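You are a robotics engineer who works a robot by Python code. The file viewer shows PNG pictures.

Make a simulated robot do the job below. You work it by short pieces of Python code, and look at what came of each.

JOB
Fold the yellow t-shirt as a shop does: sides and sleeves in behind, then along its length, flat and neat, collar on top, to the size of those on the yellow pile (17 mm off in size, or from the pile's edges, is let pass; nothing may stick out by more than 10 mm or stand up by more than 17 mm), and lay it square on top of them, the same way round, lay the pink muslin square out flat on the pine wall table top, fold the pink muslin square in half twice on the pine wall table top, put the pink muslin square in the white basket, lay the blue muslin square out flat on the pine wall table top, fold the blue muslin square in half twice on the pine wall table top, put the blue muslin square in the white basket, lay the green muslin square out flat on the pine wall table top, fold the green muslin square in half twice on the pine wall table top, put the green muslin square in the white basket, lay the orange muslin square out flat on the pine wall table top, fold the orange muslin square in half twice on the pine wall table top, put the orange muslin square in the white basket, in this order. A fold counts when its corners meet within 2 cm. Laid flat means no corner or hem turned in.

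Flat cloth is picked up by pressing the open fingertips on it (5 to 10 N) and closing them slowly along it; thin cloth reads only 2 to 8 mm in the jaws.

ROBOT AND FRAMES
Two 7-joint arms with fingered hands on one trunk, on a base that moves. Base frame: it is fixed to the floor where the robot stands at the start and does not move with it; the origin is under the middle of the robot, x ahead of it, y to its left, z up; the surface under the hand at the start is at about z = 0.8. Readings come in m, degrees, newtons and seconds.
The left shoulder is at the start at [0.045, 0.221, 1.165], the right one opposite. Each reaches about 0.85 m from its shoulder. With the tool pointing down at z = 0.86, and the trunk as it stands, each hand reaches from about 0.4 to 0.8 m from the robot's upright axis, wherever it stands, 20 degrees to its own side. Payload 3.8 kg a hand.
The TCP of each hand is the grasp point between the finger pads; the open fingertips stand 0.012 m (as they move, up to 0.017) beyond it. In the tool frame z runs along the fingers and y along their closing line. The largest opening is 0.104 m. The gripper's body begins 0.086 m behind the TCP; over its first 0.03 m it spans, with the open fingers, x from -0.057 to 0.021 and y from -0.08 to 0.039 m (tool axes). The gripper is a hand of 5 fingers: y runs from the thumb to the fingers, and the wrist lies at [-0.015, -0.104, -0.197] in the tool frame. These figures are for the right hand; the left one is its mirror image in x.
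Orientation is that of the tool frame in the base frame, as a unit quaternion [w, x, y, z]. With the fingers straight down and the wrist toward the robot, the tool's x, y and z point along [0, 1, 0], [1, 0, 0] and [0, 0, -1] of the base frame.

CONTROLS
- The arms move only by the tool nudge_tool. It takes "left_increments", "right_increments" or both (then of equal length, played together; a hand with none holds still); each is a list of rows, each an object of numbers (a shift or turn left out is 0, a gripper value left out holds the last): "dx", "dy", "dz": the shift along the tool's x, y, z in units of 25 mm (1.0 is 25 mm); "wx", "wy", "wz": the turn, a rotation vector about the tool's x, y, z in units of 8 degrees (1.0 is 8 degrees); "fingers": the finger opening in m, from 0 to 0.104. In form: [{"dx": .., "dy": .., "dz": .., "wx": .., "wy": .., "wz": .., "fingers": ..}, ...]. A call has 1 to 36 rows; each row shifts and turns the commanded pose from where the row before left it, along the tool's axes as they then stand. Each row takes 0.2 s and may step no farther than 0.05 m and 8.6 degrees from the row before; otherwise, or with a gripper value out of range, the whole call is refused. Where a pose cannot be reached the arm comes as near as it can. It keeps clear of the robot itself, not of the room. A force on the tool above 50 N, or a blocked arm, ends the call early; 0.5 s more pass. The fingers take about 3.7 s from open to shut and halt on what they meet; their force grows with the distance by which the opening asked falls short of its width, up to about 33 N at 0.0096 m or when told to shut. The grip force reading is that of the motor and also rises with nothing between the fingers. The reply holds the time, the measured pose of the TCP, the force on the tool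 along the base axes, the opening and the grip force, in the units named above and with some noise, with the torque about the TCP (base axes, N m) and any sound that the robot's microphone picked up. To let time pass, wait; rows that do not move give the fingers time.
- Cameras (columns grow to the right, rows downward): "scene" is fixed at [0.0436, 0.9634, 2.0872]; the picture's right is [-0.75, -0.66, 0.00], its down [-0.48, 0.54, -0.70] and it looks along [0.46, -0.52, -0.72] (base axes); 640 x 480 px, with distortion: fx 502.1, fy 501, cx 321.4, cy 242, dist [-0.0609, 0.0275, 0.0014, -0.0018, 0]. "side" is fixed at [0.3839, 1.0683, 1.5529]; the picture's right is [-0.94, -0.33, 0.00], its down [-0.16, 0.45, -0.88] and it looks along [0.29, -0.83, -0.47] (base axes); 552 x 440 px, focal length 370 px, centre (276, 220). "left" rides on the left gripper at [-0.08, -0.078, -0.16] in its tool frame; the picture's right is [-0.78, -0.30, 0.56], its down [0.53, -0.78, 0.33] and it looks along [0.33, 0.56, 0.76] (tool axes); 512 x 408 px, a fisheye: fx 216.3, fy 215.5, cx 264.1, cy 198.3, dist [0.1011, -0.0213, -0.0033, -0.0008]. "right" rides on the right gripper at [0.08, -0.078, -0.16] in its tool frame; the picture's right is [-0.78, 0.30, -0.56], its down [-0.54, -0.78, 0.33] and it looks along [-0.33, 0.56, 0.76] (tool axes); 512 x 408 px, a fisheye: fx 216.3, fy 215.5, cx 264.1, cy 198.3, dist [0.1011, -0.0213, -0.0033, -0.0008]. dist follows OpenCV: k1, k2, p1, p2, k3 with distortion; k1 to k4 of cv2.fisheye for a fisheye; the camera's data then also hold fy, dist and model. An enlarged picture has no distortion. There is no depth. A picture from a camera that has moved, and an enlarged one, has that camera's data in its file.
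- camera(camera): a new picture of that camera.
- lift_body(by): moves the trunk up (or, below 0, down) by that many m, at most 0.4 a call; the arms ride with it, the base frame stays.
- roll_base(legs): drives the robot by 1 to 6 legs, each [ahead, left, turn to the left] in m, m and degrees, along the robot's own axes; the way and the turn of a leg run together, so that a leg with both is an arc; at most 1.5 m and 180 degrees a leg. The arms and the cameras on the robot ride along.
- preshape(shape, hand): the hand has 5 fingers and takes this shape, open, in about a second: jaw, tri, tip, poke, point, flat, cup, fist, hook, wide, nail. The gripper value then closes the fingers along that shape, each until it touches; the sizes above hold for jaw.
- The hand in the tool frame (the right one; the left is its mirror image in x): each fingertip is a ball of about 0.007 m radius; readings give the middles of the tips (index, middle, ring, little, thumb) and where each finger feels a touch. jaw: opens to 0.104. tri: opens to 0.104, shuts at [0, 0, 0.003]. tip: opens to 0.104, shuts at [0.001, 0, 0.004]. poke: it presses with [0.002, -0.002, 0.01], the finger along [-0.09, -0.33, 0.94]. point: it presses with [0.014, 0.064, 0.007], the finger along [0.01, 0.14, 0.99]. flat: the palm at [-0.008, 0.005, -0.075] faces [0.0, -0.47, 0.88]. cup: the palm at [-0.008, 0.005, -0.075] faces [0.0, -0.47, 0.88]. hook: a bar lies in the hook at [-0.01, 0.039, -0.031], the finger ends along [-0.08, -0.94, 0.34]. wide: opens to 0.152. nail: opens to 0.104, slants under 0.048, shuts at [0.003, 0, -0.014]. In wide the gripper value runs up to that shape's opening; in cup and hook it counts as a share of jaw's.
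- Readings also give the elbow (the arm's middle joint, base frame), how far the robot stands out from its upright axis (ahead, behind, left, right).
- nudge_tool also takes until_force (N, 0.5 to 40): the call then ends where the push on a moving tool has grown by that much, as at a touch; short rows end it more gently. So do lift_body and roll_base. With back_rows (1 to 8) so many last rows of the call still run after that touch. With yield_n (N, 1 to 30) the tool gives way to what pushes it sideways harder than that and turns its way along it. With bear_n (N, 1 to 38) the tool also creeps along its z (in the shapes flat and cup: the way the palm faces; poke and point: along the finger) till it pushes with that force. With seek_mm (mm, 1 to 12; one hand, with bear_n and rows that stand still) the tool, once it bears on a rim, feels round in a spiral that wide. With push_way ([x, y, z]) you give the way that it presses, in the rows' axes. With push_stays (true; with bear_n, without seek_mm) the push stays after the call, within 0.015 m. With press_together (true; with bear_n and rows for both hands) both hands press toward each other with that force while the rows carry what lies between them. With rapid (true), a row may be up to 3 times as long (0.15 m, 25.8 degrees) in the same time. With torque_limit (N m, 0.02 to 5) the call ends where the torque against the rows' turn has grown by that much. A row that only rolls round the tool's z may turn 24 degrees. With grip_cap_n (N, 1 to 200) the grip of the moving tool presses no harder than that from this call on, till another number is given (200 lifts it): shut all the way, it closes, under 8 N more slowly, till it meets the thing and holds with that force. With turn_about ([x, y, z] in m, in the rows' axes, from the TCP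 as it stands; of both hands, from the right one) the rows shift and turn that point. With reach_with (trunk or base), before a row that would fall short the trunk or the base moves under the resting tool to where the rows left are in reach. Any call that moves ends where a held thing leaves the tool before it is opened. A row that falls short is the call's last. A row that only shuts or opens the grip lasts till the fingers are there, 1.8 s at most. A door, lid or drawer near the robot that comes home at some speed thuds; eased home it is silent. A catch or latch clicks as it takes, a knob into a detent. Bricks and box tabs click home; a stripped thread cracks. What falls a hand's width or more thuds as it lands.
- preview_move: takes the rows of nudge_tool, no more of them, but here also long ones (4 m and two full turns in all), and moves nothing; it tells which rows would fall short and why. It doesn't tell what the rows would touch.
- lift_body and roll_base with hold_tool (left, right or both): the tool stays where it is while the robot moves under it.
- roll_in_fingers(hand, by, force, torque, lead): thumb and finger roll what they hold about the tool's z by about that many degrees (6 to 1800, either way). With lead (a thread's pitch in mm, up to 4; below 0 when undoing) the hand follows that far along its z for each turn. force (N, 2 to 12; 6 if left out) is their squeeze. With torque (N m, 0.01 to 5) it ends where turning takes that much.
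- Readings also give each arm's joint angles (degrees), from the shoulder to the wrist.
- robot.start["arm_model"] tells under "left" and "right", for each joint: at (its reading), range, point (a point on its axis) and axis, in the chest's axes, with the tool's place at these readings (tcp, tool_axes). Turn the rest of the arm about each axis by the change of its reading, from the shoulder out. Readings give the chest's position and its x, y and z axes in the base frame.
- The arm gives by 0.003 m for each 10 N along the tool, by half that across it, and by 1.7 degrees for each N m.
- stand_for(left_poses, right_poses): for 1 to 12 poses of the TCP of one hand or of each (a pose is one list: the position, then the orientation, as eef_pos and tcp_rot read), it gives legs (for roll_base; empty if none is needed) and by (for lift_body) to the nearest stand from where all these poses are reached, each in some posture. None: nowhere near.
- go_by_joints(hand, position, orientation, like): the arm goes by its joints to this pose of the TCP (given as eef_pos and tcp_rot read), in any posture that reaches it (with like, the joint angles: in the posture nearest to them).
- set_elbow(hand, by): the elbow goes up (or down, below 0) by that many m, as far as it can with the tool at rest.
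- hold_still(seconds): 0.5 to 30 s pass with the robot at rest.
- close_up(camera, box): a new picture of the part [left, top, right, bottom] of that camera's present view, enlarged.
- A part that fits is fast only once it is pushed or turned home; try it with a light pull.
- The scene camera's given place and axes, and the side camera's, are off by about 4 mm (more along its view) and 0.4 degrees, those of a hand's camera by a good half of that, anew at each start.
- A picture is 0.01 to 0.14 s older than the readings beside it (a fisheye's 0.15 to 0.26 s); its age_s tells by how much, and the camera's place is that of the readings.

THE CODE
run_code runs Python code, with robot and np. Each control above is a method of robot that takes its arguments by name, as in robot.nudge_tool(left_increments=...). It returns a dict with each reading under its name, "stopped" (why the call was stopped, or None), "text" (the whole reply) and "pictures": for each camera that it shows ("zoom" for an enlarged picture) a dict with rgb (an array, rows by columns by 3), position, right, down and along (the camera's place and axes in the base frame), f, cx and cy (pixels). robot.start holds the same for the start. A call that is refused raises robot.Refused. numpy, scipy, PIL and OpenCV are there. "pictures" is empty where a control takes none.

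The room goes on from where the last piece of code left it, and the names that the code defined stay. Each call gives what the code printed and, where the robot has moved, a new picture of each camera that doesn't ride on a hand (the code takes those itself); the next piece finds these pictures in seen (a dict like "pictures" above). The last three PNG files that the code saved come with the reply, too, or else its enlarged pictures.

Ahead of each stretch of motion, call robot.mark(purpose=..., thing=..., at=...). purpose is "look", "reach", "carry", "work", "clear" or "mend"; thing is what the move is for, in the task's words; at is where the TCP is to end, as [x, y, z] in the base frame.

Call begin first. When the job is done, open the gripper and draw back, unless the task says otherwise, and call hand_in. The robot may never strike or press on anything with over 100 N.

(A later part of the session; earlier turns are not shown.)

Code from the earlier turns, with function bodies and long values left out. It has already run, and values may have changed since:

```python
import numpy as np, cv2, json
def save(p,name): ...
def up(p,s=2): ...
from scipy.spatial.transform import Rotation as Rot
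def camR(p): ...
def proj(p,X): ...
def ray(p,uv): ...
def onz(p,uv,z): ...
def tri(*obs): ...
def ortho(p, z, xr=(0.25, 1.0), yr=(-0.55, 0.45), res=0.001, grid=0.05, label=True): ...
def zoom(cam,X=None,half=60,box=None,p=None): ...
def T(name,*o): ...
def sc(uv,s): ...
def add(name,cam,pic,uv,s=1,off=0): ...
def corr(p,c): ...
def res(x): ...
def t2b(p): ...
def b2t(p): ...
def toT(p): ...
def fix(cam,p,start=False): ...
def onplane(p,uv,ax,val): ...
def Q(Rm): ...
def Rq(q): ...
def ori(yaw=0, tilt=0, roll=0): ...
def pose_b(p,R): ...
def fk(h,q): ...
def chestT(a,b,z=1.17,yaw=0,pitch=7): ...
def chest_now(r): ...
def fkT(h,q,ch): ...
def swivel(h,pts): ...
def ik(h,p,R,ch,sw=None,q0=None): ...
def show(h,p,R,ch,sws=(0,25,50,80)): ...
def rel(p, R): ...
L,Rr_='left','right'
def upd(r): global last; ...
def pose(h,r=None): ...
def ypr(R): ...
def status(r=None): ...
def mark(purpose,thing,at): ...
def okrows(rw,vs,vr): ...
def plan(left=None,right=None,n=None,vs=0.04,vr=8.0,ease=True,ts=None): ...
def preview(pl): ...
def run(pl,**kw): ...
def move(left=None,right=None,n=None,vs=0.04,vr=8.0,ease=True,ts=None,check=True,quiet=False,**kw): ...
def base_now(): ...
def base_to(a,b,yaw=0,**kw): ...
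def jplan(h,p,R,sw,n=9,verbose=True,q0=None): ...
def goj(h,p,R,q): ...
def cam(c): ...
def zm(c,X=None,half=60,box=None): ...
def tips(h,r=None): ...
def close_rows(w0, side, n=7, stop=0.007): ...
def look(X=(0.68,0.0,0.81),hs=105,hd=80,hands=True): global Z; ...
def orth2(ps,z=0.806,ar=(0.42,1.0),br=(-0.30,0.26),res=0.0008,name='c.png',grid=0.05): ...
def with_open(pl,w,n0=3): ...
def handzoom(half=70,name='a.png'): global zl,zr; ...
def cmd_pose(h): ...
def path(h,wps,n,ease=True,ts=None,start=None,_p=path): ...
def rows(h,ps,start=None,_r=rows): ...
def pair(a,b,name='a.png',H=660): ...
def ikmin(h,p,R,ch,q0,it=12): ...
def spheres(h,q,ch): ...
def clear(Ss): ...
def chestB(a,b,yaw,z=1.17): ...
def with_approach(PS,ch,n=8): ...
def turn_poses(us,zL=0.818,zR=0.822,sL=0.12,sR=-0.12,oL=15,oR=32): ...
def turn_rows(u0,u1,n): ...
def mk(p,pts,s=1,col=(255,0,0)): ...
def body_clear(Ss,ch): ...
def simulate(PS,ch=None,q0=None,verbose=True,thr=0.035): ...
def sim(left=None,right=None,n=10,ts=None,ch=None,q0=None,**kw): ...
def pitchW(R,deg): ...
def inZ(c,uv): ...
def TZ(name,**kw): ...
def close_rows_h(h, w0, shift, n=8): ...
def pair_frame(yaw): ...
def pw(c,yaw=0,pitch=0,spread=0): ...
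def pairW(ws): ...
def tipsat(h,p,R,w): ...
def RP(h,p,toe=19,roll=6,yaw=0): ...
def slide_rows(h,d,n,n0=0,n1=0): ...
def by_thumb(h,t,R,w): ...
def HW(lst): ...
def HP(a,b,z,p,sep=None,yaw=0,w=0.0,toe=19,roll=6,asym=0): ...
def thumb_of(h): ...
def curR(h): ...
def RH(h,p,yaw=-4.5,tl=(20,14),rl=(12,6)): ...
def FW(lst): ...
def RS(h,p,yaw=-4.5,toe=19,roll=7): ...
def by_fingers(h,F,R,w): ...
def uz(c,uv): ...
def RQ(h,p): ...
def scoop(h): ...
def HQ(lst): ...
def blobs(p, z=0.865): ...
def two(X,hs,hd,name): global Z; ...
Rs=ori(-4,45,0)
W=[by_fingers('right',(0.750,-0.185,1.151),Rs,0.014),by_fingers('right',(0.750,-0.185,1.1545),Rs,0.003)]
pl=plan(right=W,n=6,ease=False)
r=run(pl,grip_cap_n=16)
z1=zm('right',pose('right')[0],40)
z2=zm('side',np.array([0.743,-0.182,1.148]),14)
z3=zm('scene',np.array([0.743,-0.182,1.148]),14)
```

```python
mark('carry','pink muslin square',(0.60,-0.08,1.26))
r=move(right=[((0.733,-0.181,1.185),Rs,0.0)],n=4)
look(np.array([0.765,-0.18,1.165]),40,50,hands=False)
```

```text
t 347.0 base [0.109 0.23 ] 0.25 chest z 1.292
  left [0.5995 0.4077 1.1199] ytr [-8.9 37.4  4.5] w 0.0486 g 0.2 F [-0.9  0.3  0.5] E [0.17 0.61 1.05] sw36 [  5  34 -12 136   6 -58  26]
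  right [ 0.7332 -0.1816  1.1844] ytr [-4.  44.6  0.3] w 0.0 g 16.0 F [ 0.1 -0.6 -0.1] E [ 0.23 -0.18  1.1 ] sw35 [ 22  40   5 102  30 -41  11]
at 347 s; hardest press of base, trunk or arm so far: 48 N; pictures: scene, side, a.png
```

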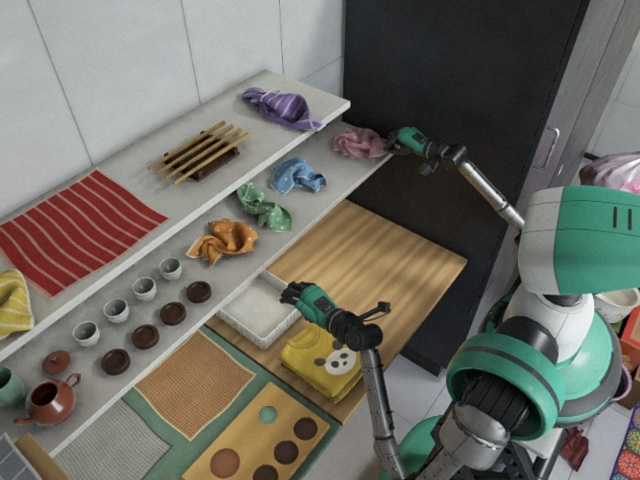

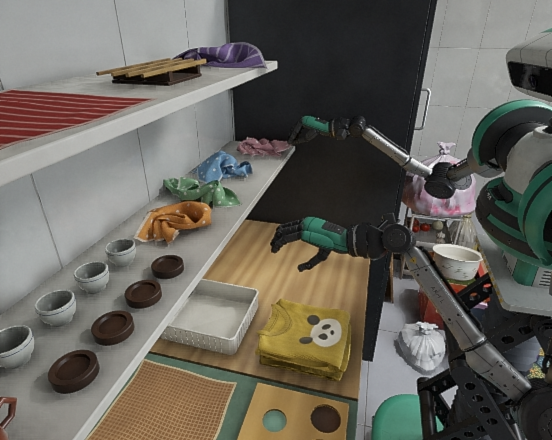

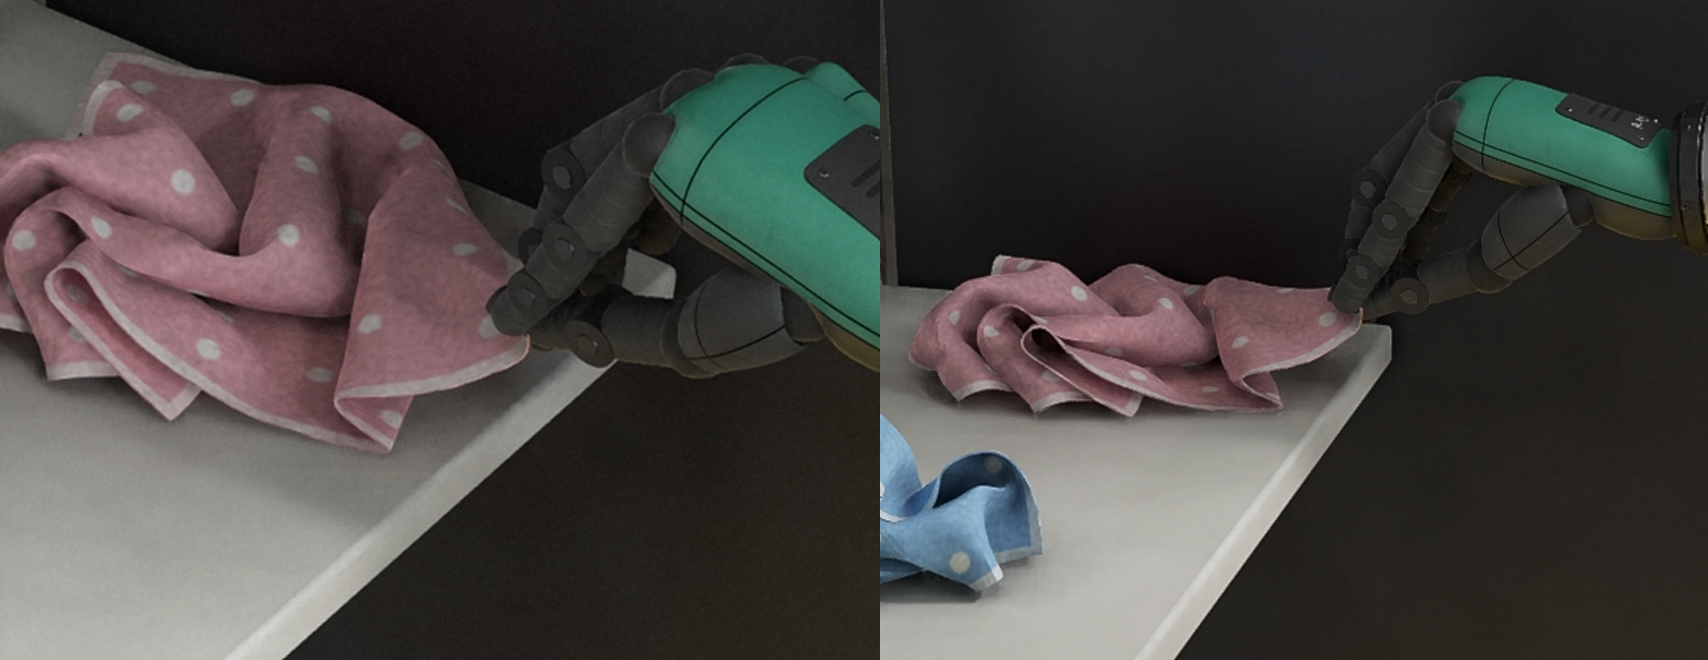

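```python
def shake(h,zdir,up=0,roll=0):
    # handshake: index side up; tool z points along azimuth zdir (deg), raised by 'up' deg
    z=np.array([np.cos(np.radians(zdir))*np.cos(np.radians(up)),np.sin(np.radians(zdir))*np.cos(np.radians(up)),np.sin(np.radians(up))])
    u=np.array([0,0,1.])-z*z[2]; u/=np.linalg.norm(u)
    x=-u if h==L else u
    y=np.cross(z,x); R=np.stack([x,y,z],1)
    return R@Rot.from_euler('z',roll,degrees=True).as_matrix()
print(shake(L,-45).round(2)); print(ori(0,0,0))
for (ba,bb) in ((0.109,0.23),(0.09,0.12),(0.05,0.08),(0.09,0.05)):
    print('--- base',ba,bb); ch=chestB(ba,bb,0,1.29)
    e,aa,wo,q=sim(right=[((0.62,-0.02,1.27),ori(0,45,0),0)],left=[((0.56,0.04,0.99),shake(L,-45),0.04)],n=14,ch=ch,thr=0.02)
    for pit in (45,20):
        print(' spread pitch',pit)
        e,aa,wo,q2=sim(right=[((0.47,-0.115,1.13),ori(0,pit,0),0)],left=[((0.47,0.145,1.13),ori(0,pit,0),0)],n=14,ch=ch,q0=q,thr=0.02)
        e,aa,wo,q3=sim(right=[((0.58,-0.115,0.95),ori(0,pit/2,0),0),((0.75,-0.115,0.83),ori(0,0,0),0)],left=[((0.58,0.145,0.95),ori(0,pit/2,0),0),((0.75,0.145,0.83),ori(0,0,0),0)],n=14,ch=ch,q0=q2,thr=0.02)
```

```text
[[ 0.    0.71  0.71]
 [ 0.    0.71 -0.71]
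 [-1.    0.    0.  ]]
[[ 0.  1.  0.]
 [ 1.  0.  0.]
 [ 0.  0. -1.]]
--- base 0.109 0.23
err {'left': 0.0461, 'right': 0} arm-arm (0.194, 'cam', 'cam', 10) {('left', 'body'): (-0.076, 'elbow', 8)}
   left [ 13.  -2. -64.  87. -78. -56. 170.] sw6 E [0.19 0.42 1.  ]
   right [ 26.  37.   3. 141.  19. -75.  28.] sw34 E [ 0.25 -0.17  1.08]
 spread pitch 45
err {'left': 0, 'right': 0.0543} arm-arm (0.086, 'cam', 'cam', 10) {('left', 'body'): (-0.042, 'fore', 10)}
   left [ 15.  -1. -73. 129. -67. -88.  47.] sw8 E [0.2  0.42 1.  ]
   right [-66.  37.  54. 143.  32.  -3.  31.] sw80 E [-0.05 -0.19  1.2 ]
err {'left': 0.006, 'right': 0.0002} arm-arm (0.05, 'cam', 'cam', 12) {('left', 'basket'): (0.016, 'knuck', 13), ('left', 'body'): (-0.042, 'fore', 0)}
   left [ 66. -20. -70.  16.  20. -43.  55.] sw55 E [0.38 0.33 1.16]
   right [ 43.  32. -31.  57.  39. -45.   6.] sw49 E [ 0.32 -0.13  1.09]
 spread pitch 20
err {'left': 0, 'right': 0.0415} arm-arm (0.084, 'cam', 'cam', 11) {('left', 'body'): (-0.033, 'fore', 6)}
   left [  30.  -10.  -63.  127.  -38. -114.   40.] sw16 E [0.27 0.37 1.03]
   right [-37.  49.  58. 143.  65. -62.  16.] sw61 E [ 0.04 -0.23  1.15]
err {'left': 0.0061, 'right': 0.0001} arm-arm (0.05, 'cam', 'cam', 12) {('left', 'basket'): (0.016, 'knuck', 13), ('left', 'body'): (-0.023, 'elbow', 0)}
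   left [ 68. -19. -82.  16.  32. -42.  57.] sw68 E [0.39 0.33 1.16]
   right [ 44.  33. -34.  57.  41. -44.   7.] sw52 E [ 0.32 -0.14  1.1 ]
--- base 0.09 0.12
err {'left': 0, 'right': 0} arm-arm (0.191, 'wrist', 'elbow', 13) {('left', 'body'): (-0.076, 'elbow', 10), ('right', 'fridge'): (-0.031, 'palm', 0)}
   left [-18. -22. -24. 100.  31.  12.  30.] sw-43 E [0.04 0.22 1.03]
   right [ 39.  20. -21. 137.  -3. -84.  29.] sw28 E [ 0.3  -0.19  1.07]
 spread pitch 45
err {'left': 0.0154, 'right': 0.0969} arm-arm (0.082, 'cam', 'cam', 9) {('left', 'body'): (-0.076, 'elbow', 0)}
   left [ -11.    1.  -52.  143.  114.   61. -145.] sw-14 E [0.06 0.32 1.  ]
   right [-31.  25.  13. 142.   1. -17.  28.] sw38 E [-0.01 -0.23  1.06]
err {'left': 0.0002, 'right': 0.0001} arm-arm (0.05, 'cam', 'cam', 13) {('left', 'basket'): (0.017, 'knuck', 13), ('left', 'body'): (-0.032, 'fore', 0)}
   left [  48.  -14.  -12.   40.  163.   49. -155.] sw-2 E [0.34 0.26 1.09]
   right [ 43.  15. -21.  56.  17. -51.  11.] sw26 E [ 0.32 -0.17  1.07]
 spread pitch 20
err {'left': 0.0011, 'right': 0.0716} arm-arm (0.079, 'cam', 'cam', 10) {('left', 'body'): (-0.076, 'elbow', 0), ('right', 'fridge'): (0.016, 'elbow', 7)}
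   left [  22.    2.  -48.  144.  149.  109. -151.] sw12 E [0.23 0.33 1.01]
   right [ 11.  80.   2. 143.  49. -69.  55.] sw79 E [ 0.17 -0.39  1.24]
err {'left': 0.0001, 'right': 0.0001} arm-arm (0.05, 'cam', 'cam', 13) {('left', 'basket'): (0.017, 'knuck', 13), ('left', 'body'): (-0.01, 'elbow', 10), ('right', 'fridge'): (-0.003, 'elbow', 12)}
   left [  48.  -14.  -12.   40.  163.   49. -155.] sw-3 E [0.34 0.26 1.09]
   right [ 49.  24. -42.  56.  29. -47.  23.] sw49 E [ 0.33 -0.2   1.1 ]
--- base 0.05 0.08
err {'left': 0.0001, 'right': 0} arm-arm (0.194, 'cam', 'cam', 10) {('left', 'body'): (-0.076, 'elbow', 11), ('right', 'fridge'): (-0.048, 'wrist', 0)}
   left [-12. -22. -16. 100.  13.   5.  51.] sw-38 E [0.03 0.18 1.02]
   right [ 44.  13. -26. 126. -10. -81.  29.] sw25 E [ 0.29 -0.19  1.07]
 spread pitch 45
err {'left': 0.0182, 'right': 0.0698} arm-arm (0.046, 'cam', 'cam', 10) {('left', 'body'): (-0.076, 'elbow', 0)}
   left [-13.  -6. -38. 143. -51. -51.  23.] sw-18 E [0.02 0.25 1.01]
   right [-13.  11.  -6. 142. -13. -38.  20.] sw10 E [ 0.02 -0.19  1.01]
err {'left': 0.004, 'right': 0.0001} arm-arm (0.049, 'cam', 'cam', 0) {('left', 'basket'): (0.017, 'knuck', 13), ('left', 'body'): (-0.037, 'elbow', 8)}
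   left [ 64. -12.  -7.  15. -15. -37.  23.] sw-1 E [0.35 0.24 1.15]
   right [ 55.   3. -14.  34.   8. -44.   7.] sw13 E [ 0.33 -0.15  1.11]
 spread pitch 20
err {'left': 0, 'right': 0.0401} arm-arm (0.051, 'cam', 'cam', 11) {('left', 'body'): (-0.076, 'elbow', 0)}
   left [  6. -19. -32. 143. -37. -91.   2.] sw-17 E [0.11 0.19 1.01]
   right [ 23.  30. -10. 143.  17. -98.  30.] sw32 E [ 0.19 -0.28  1.05]
err {'left': 0.004, 'right': 0.0001} arm-arm (0.05, 'cam', 'cam', 12) {('left', 'basket'): (0.017, 'knuck', 13), ('left', 'body'): (-0.076, 'elbow', 0)}
   left [ 64. -13.  -1.  15. -20. -37.  21.] sw-7 E [0.35 0.24 1.15]
   right [ 56.   7. -26.  34.  17. -43.  12.] sw26 E [ 0.33 -0.16  1.11]
--- base 0.09 0.05
err {'left': 0, 'right': 0} arm-arm (0.194, 'cam', 'cam', 10) {('left', 'body'): (-0.076, 'elbow', 13), ('right', 'fridge'): (-0.048, 'wrist', 0)}
   left [-21. -17. -18. 108.   4.   5.  63.] sw-37 E [0.03 0.18 1.03]
   right [ 43.  10. -32. 132. -16. -87.  30.] sw26 E [ 0.32 -0.21  1.07]
 spread pitch 45
err {'left': 0.0551, 'right': 0.0915} arm-arm (-0.003, 'cam', 'cam', 12) {('left', 'body'): (-0.076, 'elbow', 0), ('right', 'fridge'): (0.005, 'elbow', 1), ('right', 'body'): (-0.076, 'elbow', 12)}
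   left [-31. -16. -38. 144. -62. -32.  22.] sw-39 E [-0.02  0.17  1.05]
   right [-31. -19. -17. 143. -20. -18.  -7.] sw-34 E [-0.01 -0.07  1.05]
err {'left': 0.0002, 'right': 0.0001} arm-arm (0.004, 'cam', 'cam', 0) {('left', 'basket'): (0.017, 'knuck', 13), ('left', 'body'): (-0.071, 'elbow', 0), ('right', 'body'): (-0.073, 'elbow', 0)}
   left [ 43. -12.  -1.  51. -15. -51.  11.] sw-10 E [0.32 0.21 1.07]
   right [ 41.  -9.   7.  56. -11. -52.  -1.] sw-13 E [ 0.32 -0.13  1.06]
 spread pitch 20
err {'left': 0.0476, 'right': 0.0703} arm-arm (0.005, 'cam', 'cam', 12) {('left', 'body'): (-0.076, 'elbow', 0), ('right', 'fridge'): (0.008, 'elbow', 2)}
   left [  33.   14.  -40.  142.  -10. -114.   37.] sw27 E [0.28 0.33 1.04]
   right [  27.   15.  -18.  143.    1. -110.   23.] sw20 E [ 0.25 -0.24  1.03]
err {'left': 0.0002, 'right': 0.0001} arm-arm (0.013, 'cam', 'cam', 0) {('left', 'basket'): (0.018, 'knuck', 13)}
   left [ 48.   5. -36.  51.   8. -52.  31.] sw30 E [0.34 0.28 1.08]
   right [ 43.   7. -21.  56.   8. -52.  17.] sw20 E [ 0.32 -0.2   1.07]
at 347 s; hardest press of base, trunk or arm so far: 48 N; pictures: none, as the robot has not moved
```

```python
W=[((0.715,-0.15,1.26),ori(-2,45,0),0),((0.70,-0.06,1.31),ori(0,45,0),0)]
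WL=[((0.63,0.36,1.07),shake(L,-20,-20,0)@Rot.from_euler('z',0,degrees=True).as_matrix(),0.045)]
print(Rot.from_matrix(pose('left')[1].T@shake(L,-45)).as_rotvec(degrees=True))
e,aa,wo,q=sim(right=W,n=10,thr=0.03)
ch=chestB(-0.06,0.12,0,1.29)
for zd in (-45,-70):
    print('== zdir',zd)
    e,aa,wo,q1=sim(right=[((0.53,0.02,1.26),ori(0,45,0),0)],left=[((0.45,0.20,1.02),shake(L,zd*0.8),0.04),((0.48,0.07,0.98),shake(L,zd),0.04)],n=16,ch=ch,q0=q,thr=0.02)
    for pit in (45,25):
        print(' spread pitch',pit)
        e,aa,wo,q2=sim(right=[((0.41,-0.115,1.14),ori(5,pit,0),0)],left=[((0.41,0.145,1.14),ori(-5,pit,0),0)],n=14,ch=ch,q0=q1,thr=0.02)
        e,aa,wo,q3=sim(right=[((0.405,-0.115,0.95),ori(5,pit/2,0),0),((0.55,-0.115,0.87),ori(5,0,0),0)],left=[((0.405,0.145,0.95),ori(-5,pit/2,0),0),((0.55,0.145,0.87),ori(-5,0,0),0)],n=14,ch=ch,q0=q2,thr=0.02)
```

```text
[-12.5551 -66.265  -67.788 ]
err {'right': 0} arm-arm (0.335, 'cam', 'cam', 9) {}
   right [ 40.  38.  -5. 116.  25. -66.  22.] sw34 E [ 0.29 -0.17  1.13]
== zdir -45
err {'left': 0, 'right': 0} arm-arm (0.21, 'cam', 'fore', 15) {('left', 'body'): (-0.076, 'elbow', 11)}
   left [ -5. -23. -15.  92.  20.   7.  45.] sw-35 E [-0.05  0.22  1.02]
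   right [ 48.  19. -30. 122.  -7. -78.  36.] sw33 E [ 0.18 -0.18  1.09]
 spread pitch 45
err {'left': 0.0002, 'right': 0.0179} arm-arm (0.06, 'cam', 'cam', 9) {('left', 'body'): (-0.076, 'elbow', 0)}
   left [  20.   18.  -45.  137.  147.   73. -137.] sw23 E [0.07 0.41 1.01]
   right [-11.  46.   7. 143.   6. -42.  42.] sw50 E [-0.05 -0.31  1.09]
err {'left': 0.0002, 'right': 0.0001} arm-arm (0.064, 'cam', 'cam', 13) {('left', 'body'): (-0.061, 'elbow', 11)}
   left [  33.  -18.   -8.   70.  162.   62. -171.] sw-13 E [0.13 0.25 1.05]
   right [ 36.  30. -30.  80.  28. -58.  18.] sw44 E [ 0.13 -0.23  1.07]
 spread pitch 25
err {'left': 0.0026, 'right': 0} arm-arm (0.063, 'cam', 'cam', 10) {('left', 'body'): (-0.076, 'elbow', 0)}
   left [ 19.  -9. -32. 133. -25. -89.  14.] sw-1 E [0.07 0.28 1.01]
   right [ 10.  40.   4. 143.  28. -77.  26.] sw40 E [ 0.02 -0.29  1.07]
err {'left': 0, 'right': 0} arm-arm (0.064, 'cam', 'cam', 13) {('left', 'body'): (-0.034, 'elbow', 0)}
   left [ 35.  -8. -20.  70.  -9. -64.  18.] sw2 E [0.14 0.29 1.04]
   right [ 33.  24. -21.  80.  23. -61.  11.] sw33 E [ 0.13 -0.21  1.05]
== zdir -70
err {'left': 0.0001, 'right': 0} arm-arm (0.225, 'cam', 'cam', 15) {}
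   left [ 14.  14. -35.  91.  52.   2.  53.] sw21 E [0.04 0.4  1.  ]
   right [ 48.  19. -30. 122.  -7. -78.  36.] sw33 E [ 0.18 -0.18  1.09]
 spread pitch 45
err {'left': 0.0002, 'right': 0.0179} arm-arm (0.071, 'cam', 'cam', 9) {('left', 'body'): (-0.054, 'elbow', 11)}
   left [ -3. -10. -34. 137. -37. -53.  13.] sw-14 E [-0.04  0.27  1.  ]
   right [-11.  46.   7. 143.   6. -42.  42.] sw50 E [-0.05 -0.31  1.09]
err {'left': 0.0001, 'right': 0.0001} arm-arm (0.064, 'cam', 'cam', 13) {('left', 'body'): (-0.058, 'elbow', 11)}
   left [ 33. -15. -11.  70. -15. -62.  12.] sw-9 E [0.13 0.26 1.05]
   right [ 36.  30. -30.  80.  28. -58.  18.] sw44 E [ 0.13 -0.23  1.07]
 spread pitch 25
err {'left': 0.0002, 'right': 0} arm-arm (0.071, 'cam', 'cam', 11) {('left', 'body'): (-0.005, 'elbow', 5)}
   left [ 25.   1. -35. 133. -19. -93.  23.] sw11 E [0.1  0.33 1.02]
   right [ 10.  40.   4. 143.  28. -77.  26.] sw40 E [ 0.02 -0.29  1.07]
err {'left': 0, 'right': 0} arm-arm (0.064, 'cam', 'cam', 13) {('left', 'body'): (0.019, 'elbow', 0)}
   left [ 38.  -2. -28.  70.  -2. -64.  25.] sw13 E [0.15 0.32 1.05]
   right [ 33.  24. -21.  80.  23. -61.  11.] sw33 E [ 0.13 -0.21  1.05]
at 347 s; hardest press of base, trunk or arm so far: 48 N; pictures: none, as the robot has not moved
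```

```python
WL=[((0.63,0.37,1.04),shake(L,-70),0.045)]
e,aa,wo,q=sim(right=W,left=WL,n=14,thr=0.03)
if aa[0]>0.02 and max(e.values())<0.002 and all(v[0]>-0.02 for v in wo.values()):
    mark('carry','pink muslin square',(0.53,-0.17,1.31))
    r=move(right=W,left=WL,n=14)
    if not r['stopped']:
        look(np.array([0.76,-0.12,1.21]),70,90,hands=False)
```

```text
err {'left': 0.0001, 'right': 0.0002} arm-arm (0.417, 'cam', 'cam', 0) {}
   left [ -2.  23.  -5. 102. 100. -25.  14.] sw28 E [0.14 0.56 1.02]
   right [ 40.  38.  -5. 116.  25. -66.  22.] sw34 E [ 0.29 -0.17  1.13]
t 351.2 base [0.109 0.23 ] 0.25 chest z 1.292
  left [0.6302 0.3703 1.0396] ytr [  7.9  12.2 -89.9] w 0.0458 g 0.0 F [-0.9 -1.3  0. ] E [0.14 0.55 1.02] sw26 [ -2  21  -4 102  98 -26  14]
  right [ 0.7    -0.0597  1.3098] ytr [ 0.3 44.8 -0.1] w 0.0 g 16.0 F [ 0.1 -0.5 -0.1] E [ 0.29 -0.17  1.13] sw34 [ 40  39  -5 116  25 -66  22]
at 354 s; hardest press of base, trunk or arm so far: 48 N; pictures: scene, side, a.png
```

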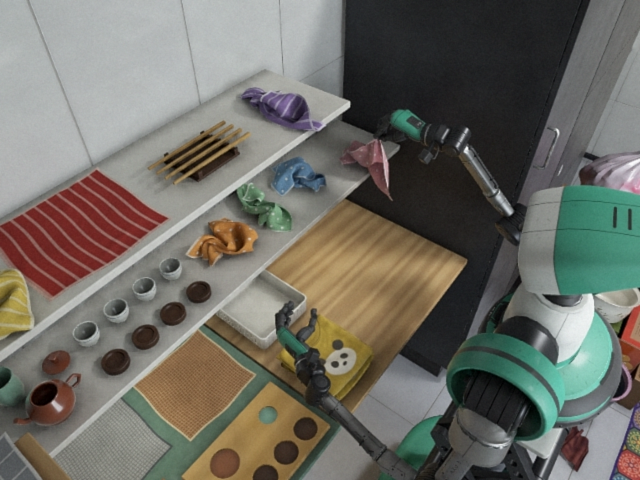

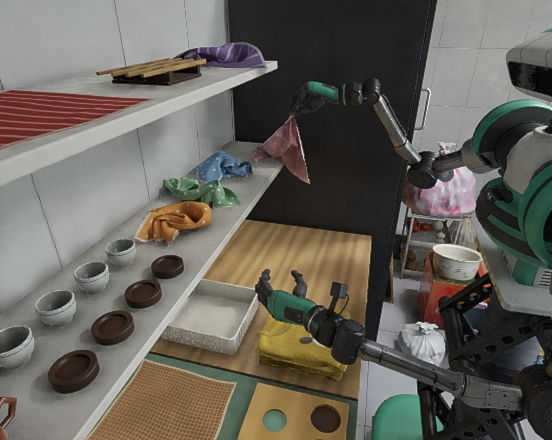

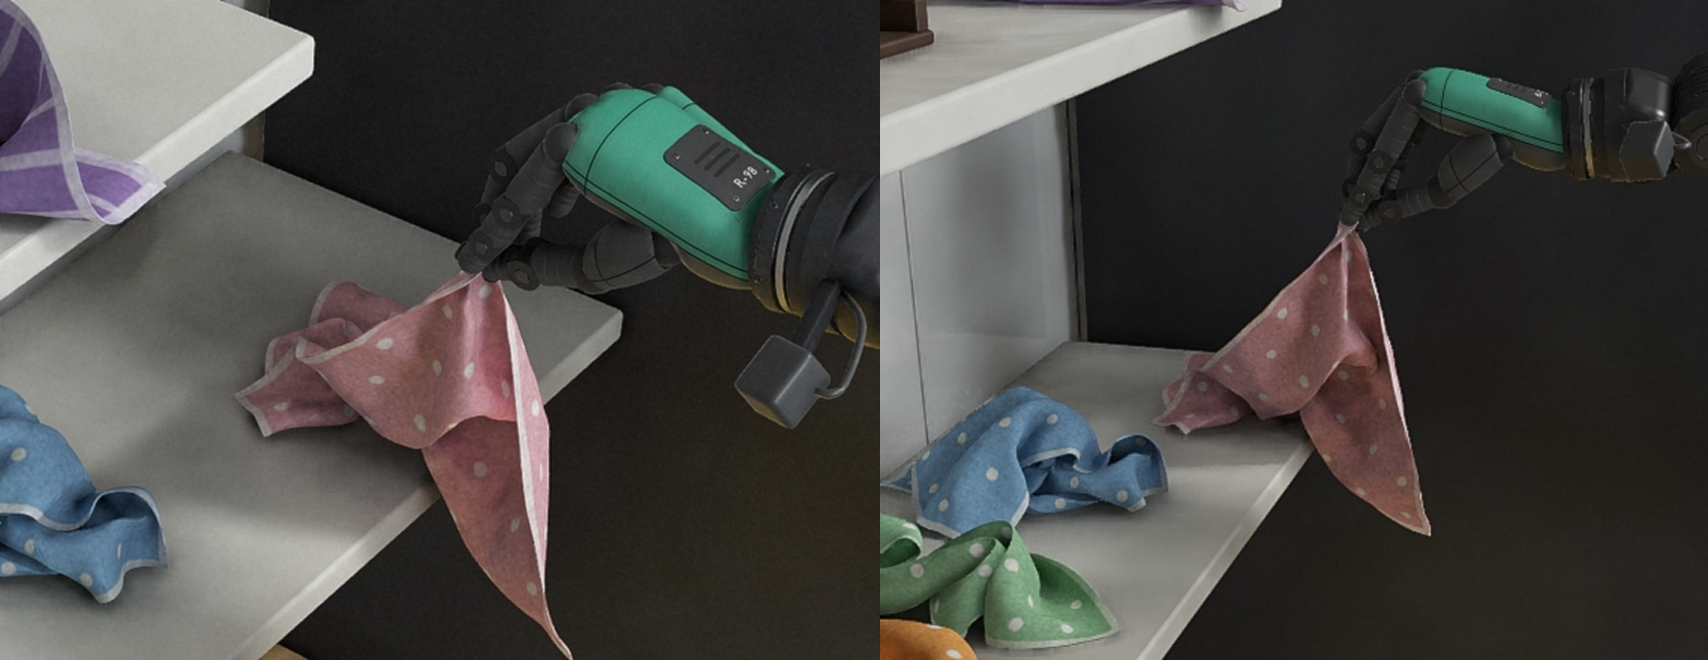

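```python
r=base_to(-0.06,0.12,0)
status()
look(np.array([0.54,-0.16,1.10]),85,90,hands=True)
```

```text
t 355.8 base [-0.067  0.118] -0.05 chest z 1.292
  left [0.4562 0.2583 1.0407] ytr [-37.2  57.2 -89.9] w 0.0458 g 0.1 F [-1.2 -1.3  0. ] E [-0.04  0.44  1.02] sw27 [ -2  21  -4 102  98 -26  15]
  right [ 0.5233 -0.172   1.3102] ytr [ 0.  44.9 -0.1] w 0.0 g 15.6 F [ 0.  -0.9  0.1] E [ 0.12 -0.28  1.13] sw34 [ 40  39  -5 116  25 -66  22]
t 355.8 base [-0.067  0.118] -0.05 chest z 1.292
  left [0.4562 0.2583 1.0407] ytr [-37.2  57.2 -89.9] w 0.0458 g 0.1 F [-1.2 -1.3  0. ] E [-0.04  0.44  1.02] sw27 [ -2  21  -4 102  98 -26  15]
  right [ 0.5233 -0.172   1.3102] ytr [ 0.  44.9 -0.1] w 0.0 g 15.6 F [ 0.  -0.9  0.1] E [ 0.12 -0.28  1.13] sw34 [ 40  39  -5 116  25 -66  22]
at 361 s; hardest press of base, trunk or arm so far: 48 N; pictures: scene, side, a.png, b.png
```

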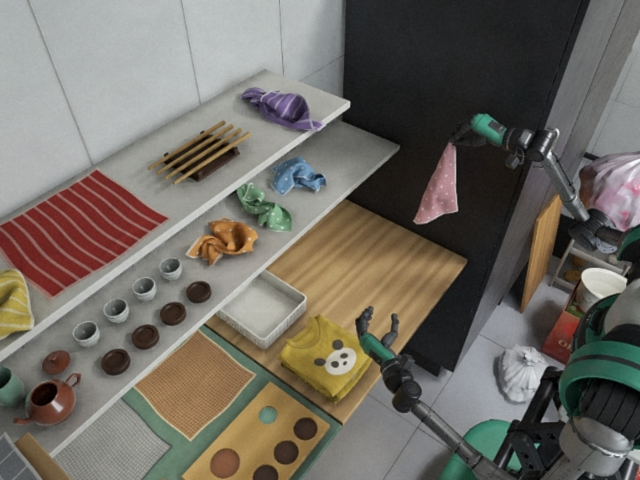

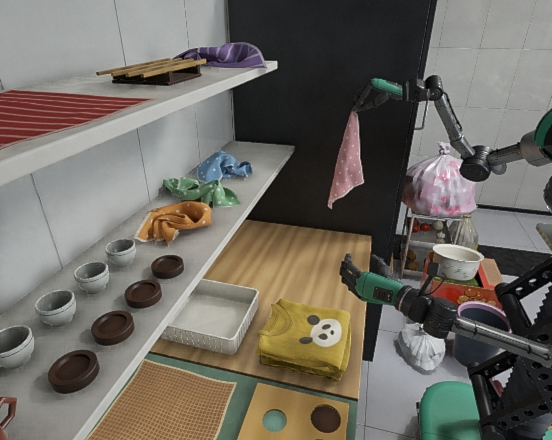

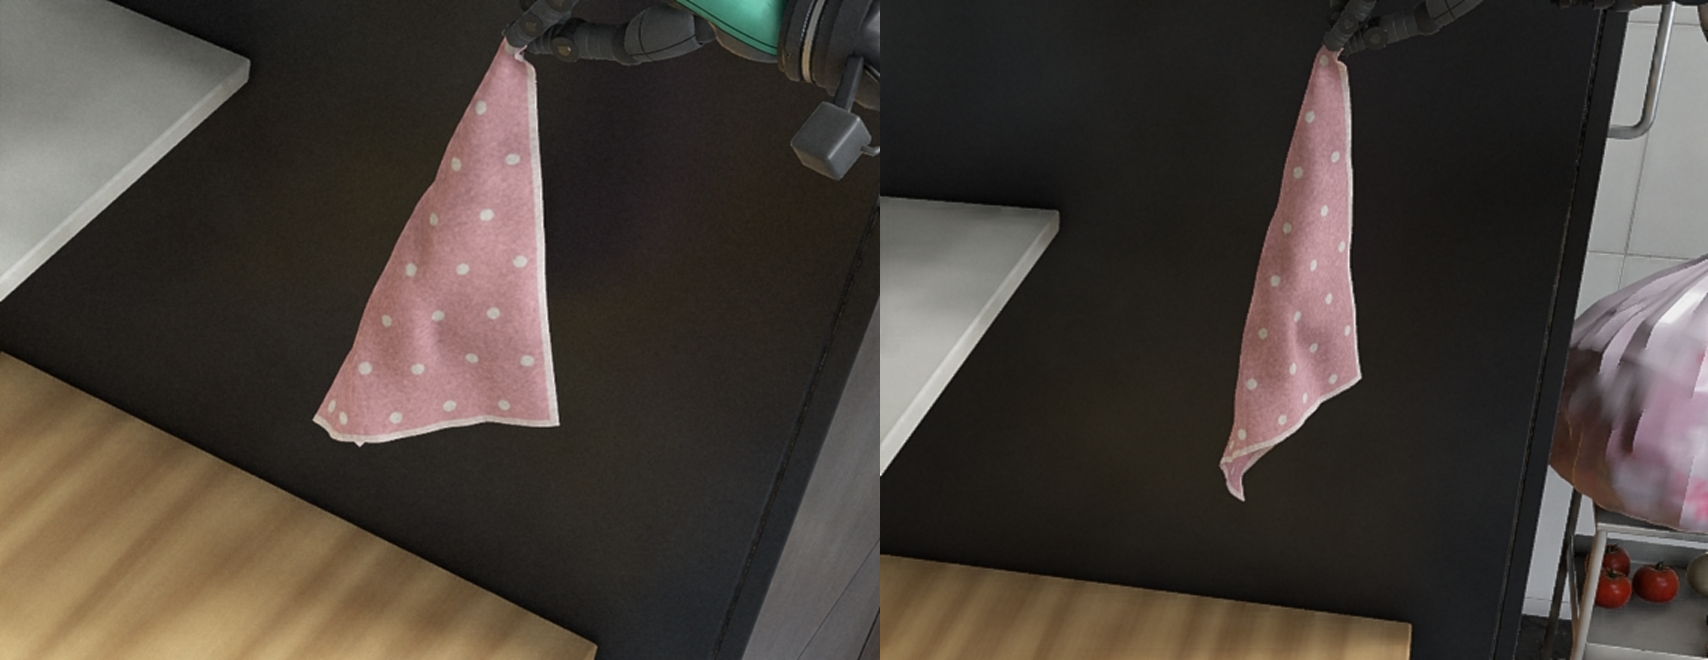

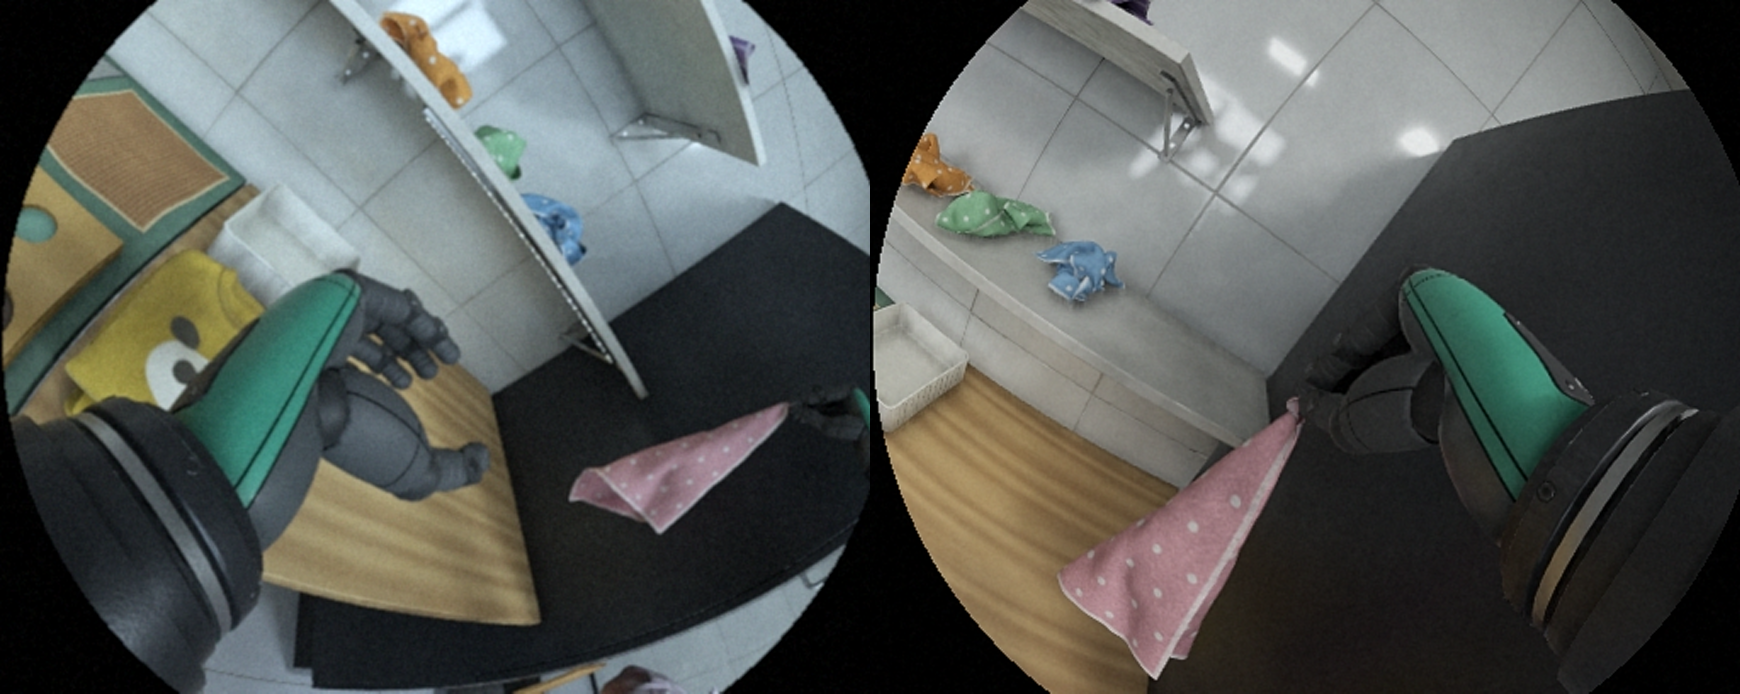

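```python
B=TZ('B',scene=(559,426),side=(1361,377),left=(660,533),right=(1155,679))
TZ('B',scene=(559,426),side=(1361,377),left=(660,533))
TZ('B',scene=(559,426),side=(1361,377),right=(1155,679))
TZ('B',left=(660,533),right=(1155,679))
TZ('d1',scene=(503,405),side=(1333,379),right=(1145,646))
TZ('d2',scene=(449,406),side=(1305,399))
TZ('d3',scene=(396,417),side=(1282,419))
TZ('d4',scene=(527,361),side=(1347,330),right=(1168,615))
TZ('d5',scene=(471,358),side=(1313,348))
TZ('fold',scene=(313,420),side=(1220,464),right=(1058,575))
TZ('C',scene=(360,447),side=(1244,501),left=(570,499))
TZ('top',scene=(510,45),side=(1330,50))
z1=zm('left',B,70); z2=zm('right',B,70)
save(np.hstack([cv2.resize(z['rgb'],(800,640),interpolation=cv2.INTER_CUBIC) for z in (z1,z2)]),'a.png')
```

```text
B [ 0.4796 -0.201   1.0502] [array([-10.2, -16.4]), array([9.8, 4.5]), array([-1.3, -0.3]), array([-1.9,  2.4])]
B [ 0.4775 -0.1952  1.0518] [array([-10.8, -13. ]), array([11.6,  5.3]), array([-0.9, -0.2])]
B [ 0.481  -0.2033  1.0467] [array([-11.4, -15.4]), array([8.3, 6.5]), array([-1.1,  2.5])]
B [ 0.4802 -0.2024  1.0534] [array([-0.1, -0.9]), array([0. , 1.6])]
d1 [ 0.5069 -0.1899  1.0515] [array([-5.2, -8.7]), array([3.6, 3.3]), array([-1.1,  1.7])]
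d2 [ 0.5285 -0.1725  1.043 ] [array([-0.9, -1.3]), array([1. , 0.8])]
d3 [ 0.546  -0.1449  1.0393] [array([2.2, 3.1]), array([-2. , -1.7])]
d4 [ 0.5034 -0.1856  1.0974] [array([-10.8, -14.2]), array([ 1.4, -0.4]), array([-5.1,  9.2])]
d5 [ 0.5252 -0.1781  1.0812] [array([-2.2, -3. ]), array([2.3, 1.7])]
fold [ 0.581  -0.1139  1.0171] [array([ 3.3, 23. ]), array([ 2.9, -5.7]), array([ 7. , -6.6])]
C [ 0.5826 -0.1967  0.9443] [array([ 3.7, 11.4]), array([-9.5, -3.9]), array([2. , 1.3])]
top [ 0.5359 -0.1629  1.304 ] [array([0.1, 0. ]), array([0.1, 0.1])]
at 362 s; hardest press of base, trunk or arm so far: 48 N; pictures: a.png
```

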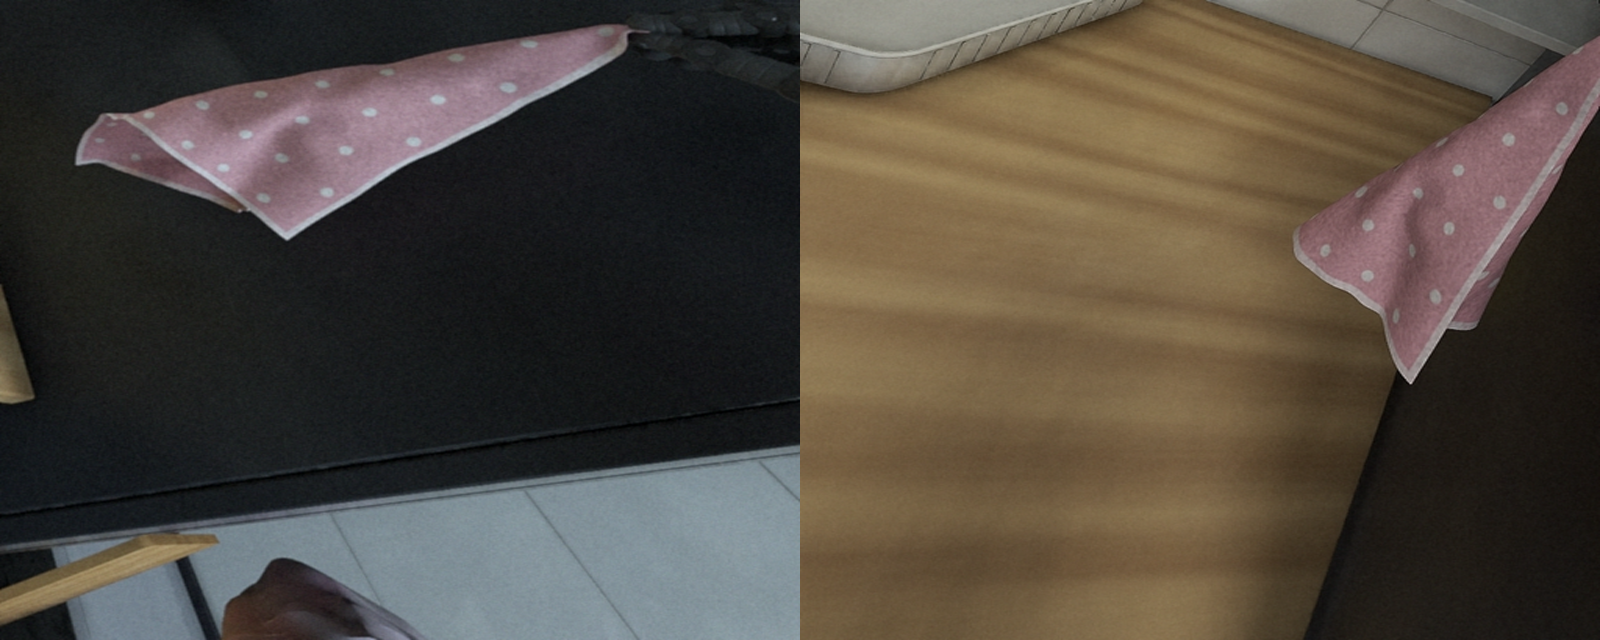

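```python
look(np.array([0.53,-0.18,1.10]),85,90,hands=True)
for yw,pit,pos in ((-45,45,(0.55,-0.05,1.25)),(-55,45,(0.57,-0.07,1.25)),(-65,45,(0.58,-0.10,1.25)),(-60,25,(0.56,-0.07,1.24)),(-75,20,(0.56,-0.10,1.23))):
    print('==',yw,pit,pos)
    Baz=np.radians(220+yw); Bp=np.array(pos)+np.array([0.055*np.cos(Baz),0.055*np.sin(Baz),-0.24]); zd=yw+40-45
    e,aa,wo,q=sim(right=[(pos,ori(yw,pit,0),0)],left=[(Bp+np.array([-0.04,0.08,0]),shake(L,min(zd,-62)),0.045),(Bp,shake(L,zd),0.045)],n=16,thr=0.03)
    print(preview(plan(right=[(pos,ori(yw,pit,0),0)],n=12))[:200])
```

```text
== -45 45 (0.55, -0.05, 1.25)
err {'left': 0.0001, 'right': 0} arm-arm (0.084, 'cam', 'fore', 15) {('left', 'body'): (-0.076, 'elbow', 12)}
   left [  9. -23. -26.  70.  68.  18.   6.] sw-20 E [0.01 0.21 1.03]
   right [  56.    6.  -40.   90.  -43. -100.   55.] sw35 E [ 0.2  -0.12  1.14]
every row is in reach
== -55 45 (0.57, -0.07, 1.25)
err {'left': 0.0001, 'right': 0} arm-arm (0.103, 'cam', 'fore', 15) {('left', 'body'): (-0.076, 'elbow', 12)}
   left [ 16. -21. -23.  65.  53.   6.  25.] sw-15 E [0.04 0.23 1.04]
   right [  61.    3.  -39.   76.  -47. -103.   60.] sw34 E [ 0.21 -0.1   1.16]
every row is in reach
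== -65 45 (0.58, -0.1, 1.25)
err {'left': 0.0002, 'right': 0} arm-arm (0.12, 'cam', 'fore', 15) {('left', 'body'): (-0.019, 'elbow', 11)}
   left [ 34.  -7. -47.  56.  76.  12.  34.] sw22 E [0.12 0.28 1.06]
   right [  66.    0.  -38.   63.  -50. -105.   65.] sw34 E [ 0.22 -0.08  1.19]
every row is in reach
== -60 25 (0.56, -0.07, 1.24)
err {'left': 0.0001, 'right': 0} arm-arm (0.139, 'cam', 'elbow', 15) {('left', 'body'): (-0.049, 'elbow', 13)}
   left [ 19. -11. -33.  66.  68.   7.  23.] sw1 E [0.06 0.27 1.03]
   right [  69.    1.  -35.   69.  -31. -113.   61.] sw33 E [ 0.23 -0.09  1.2 ]
every row is in reach
== -75 20 (0.56, -0.1, 1.23)
err {'left': 0.0001, 'right': 0.0001} arm-arm (0.171, 'cam', 'elbow', 15) {('left', 'body'): (-0.032, 'elbow', 14)}
   left [ 25. -19. -15.  53. 102. -21. -24.] sw-12 E [0.09 0.24 1.05]
   right [  73.   -7.  -21.   53.  -44. -114.   66.] sw18 E [ 0.23 -0.06  1.23]
every row is in reach
at 362 s; hardest press of base, trunk or arm so far: 48 N; pictures: scene, side, a.png, b.png
```

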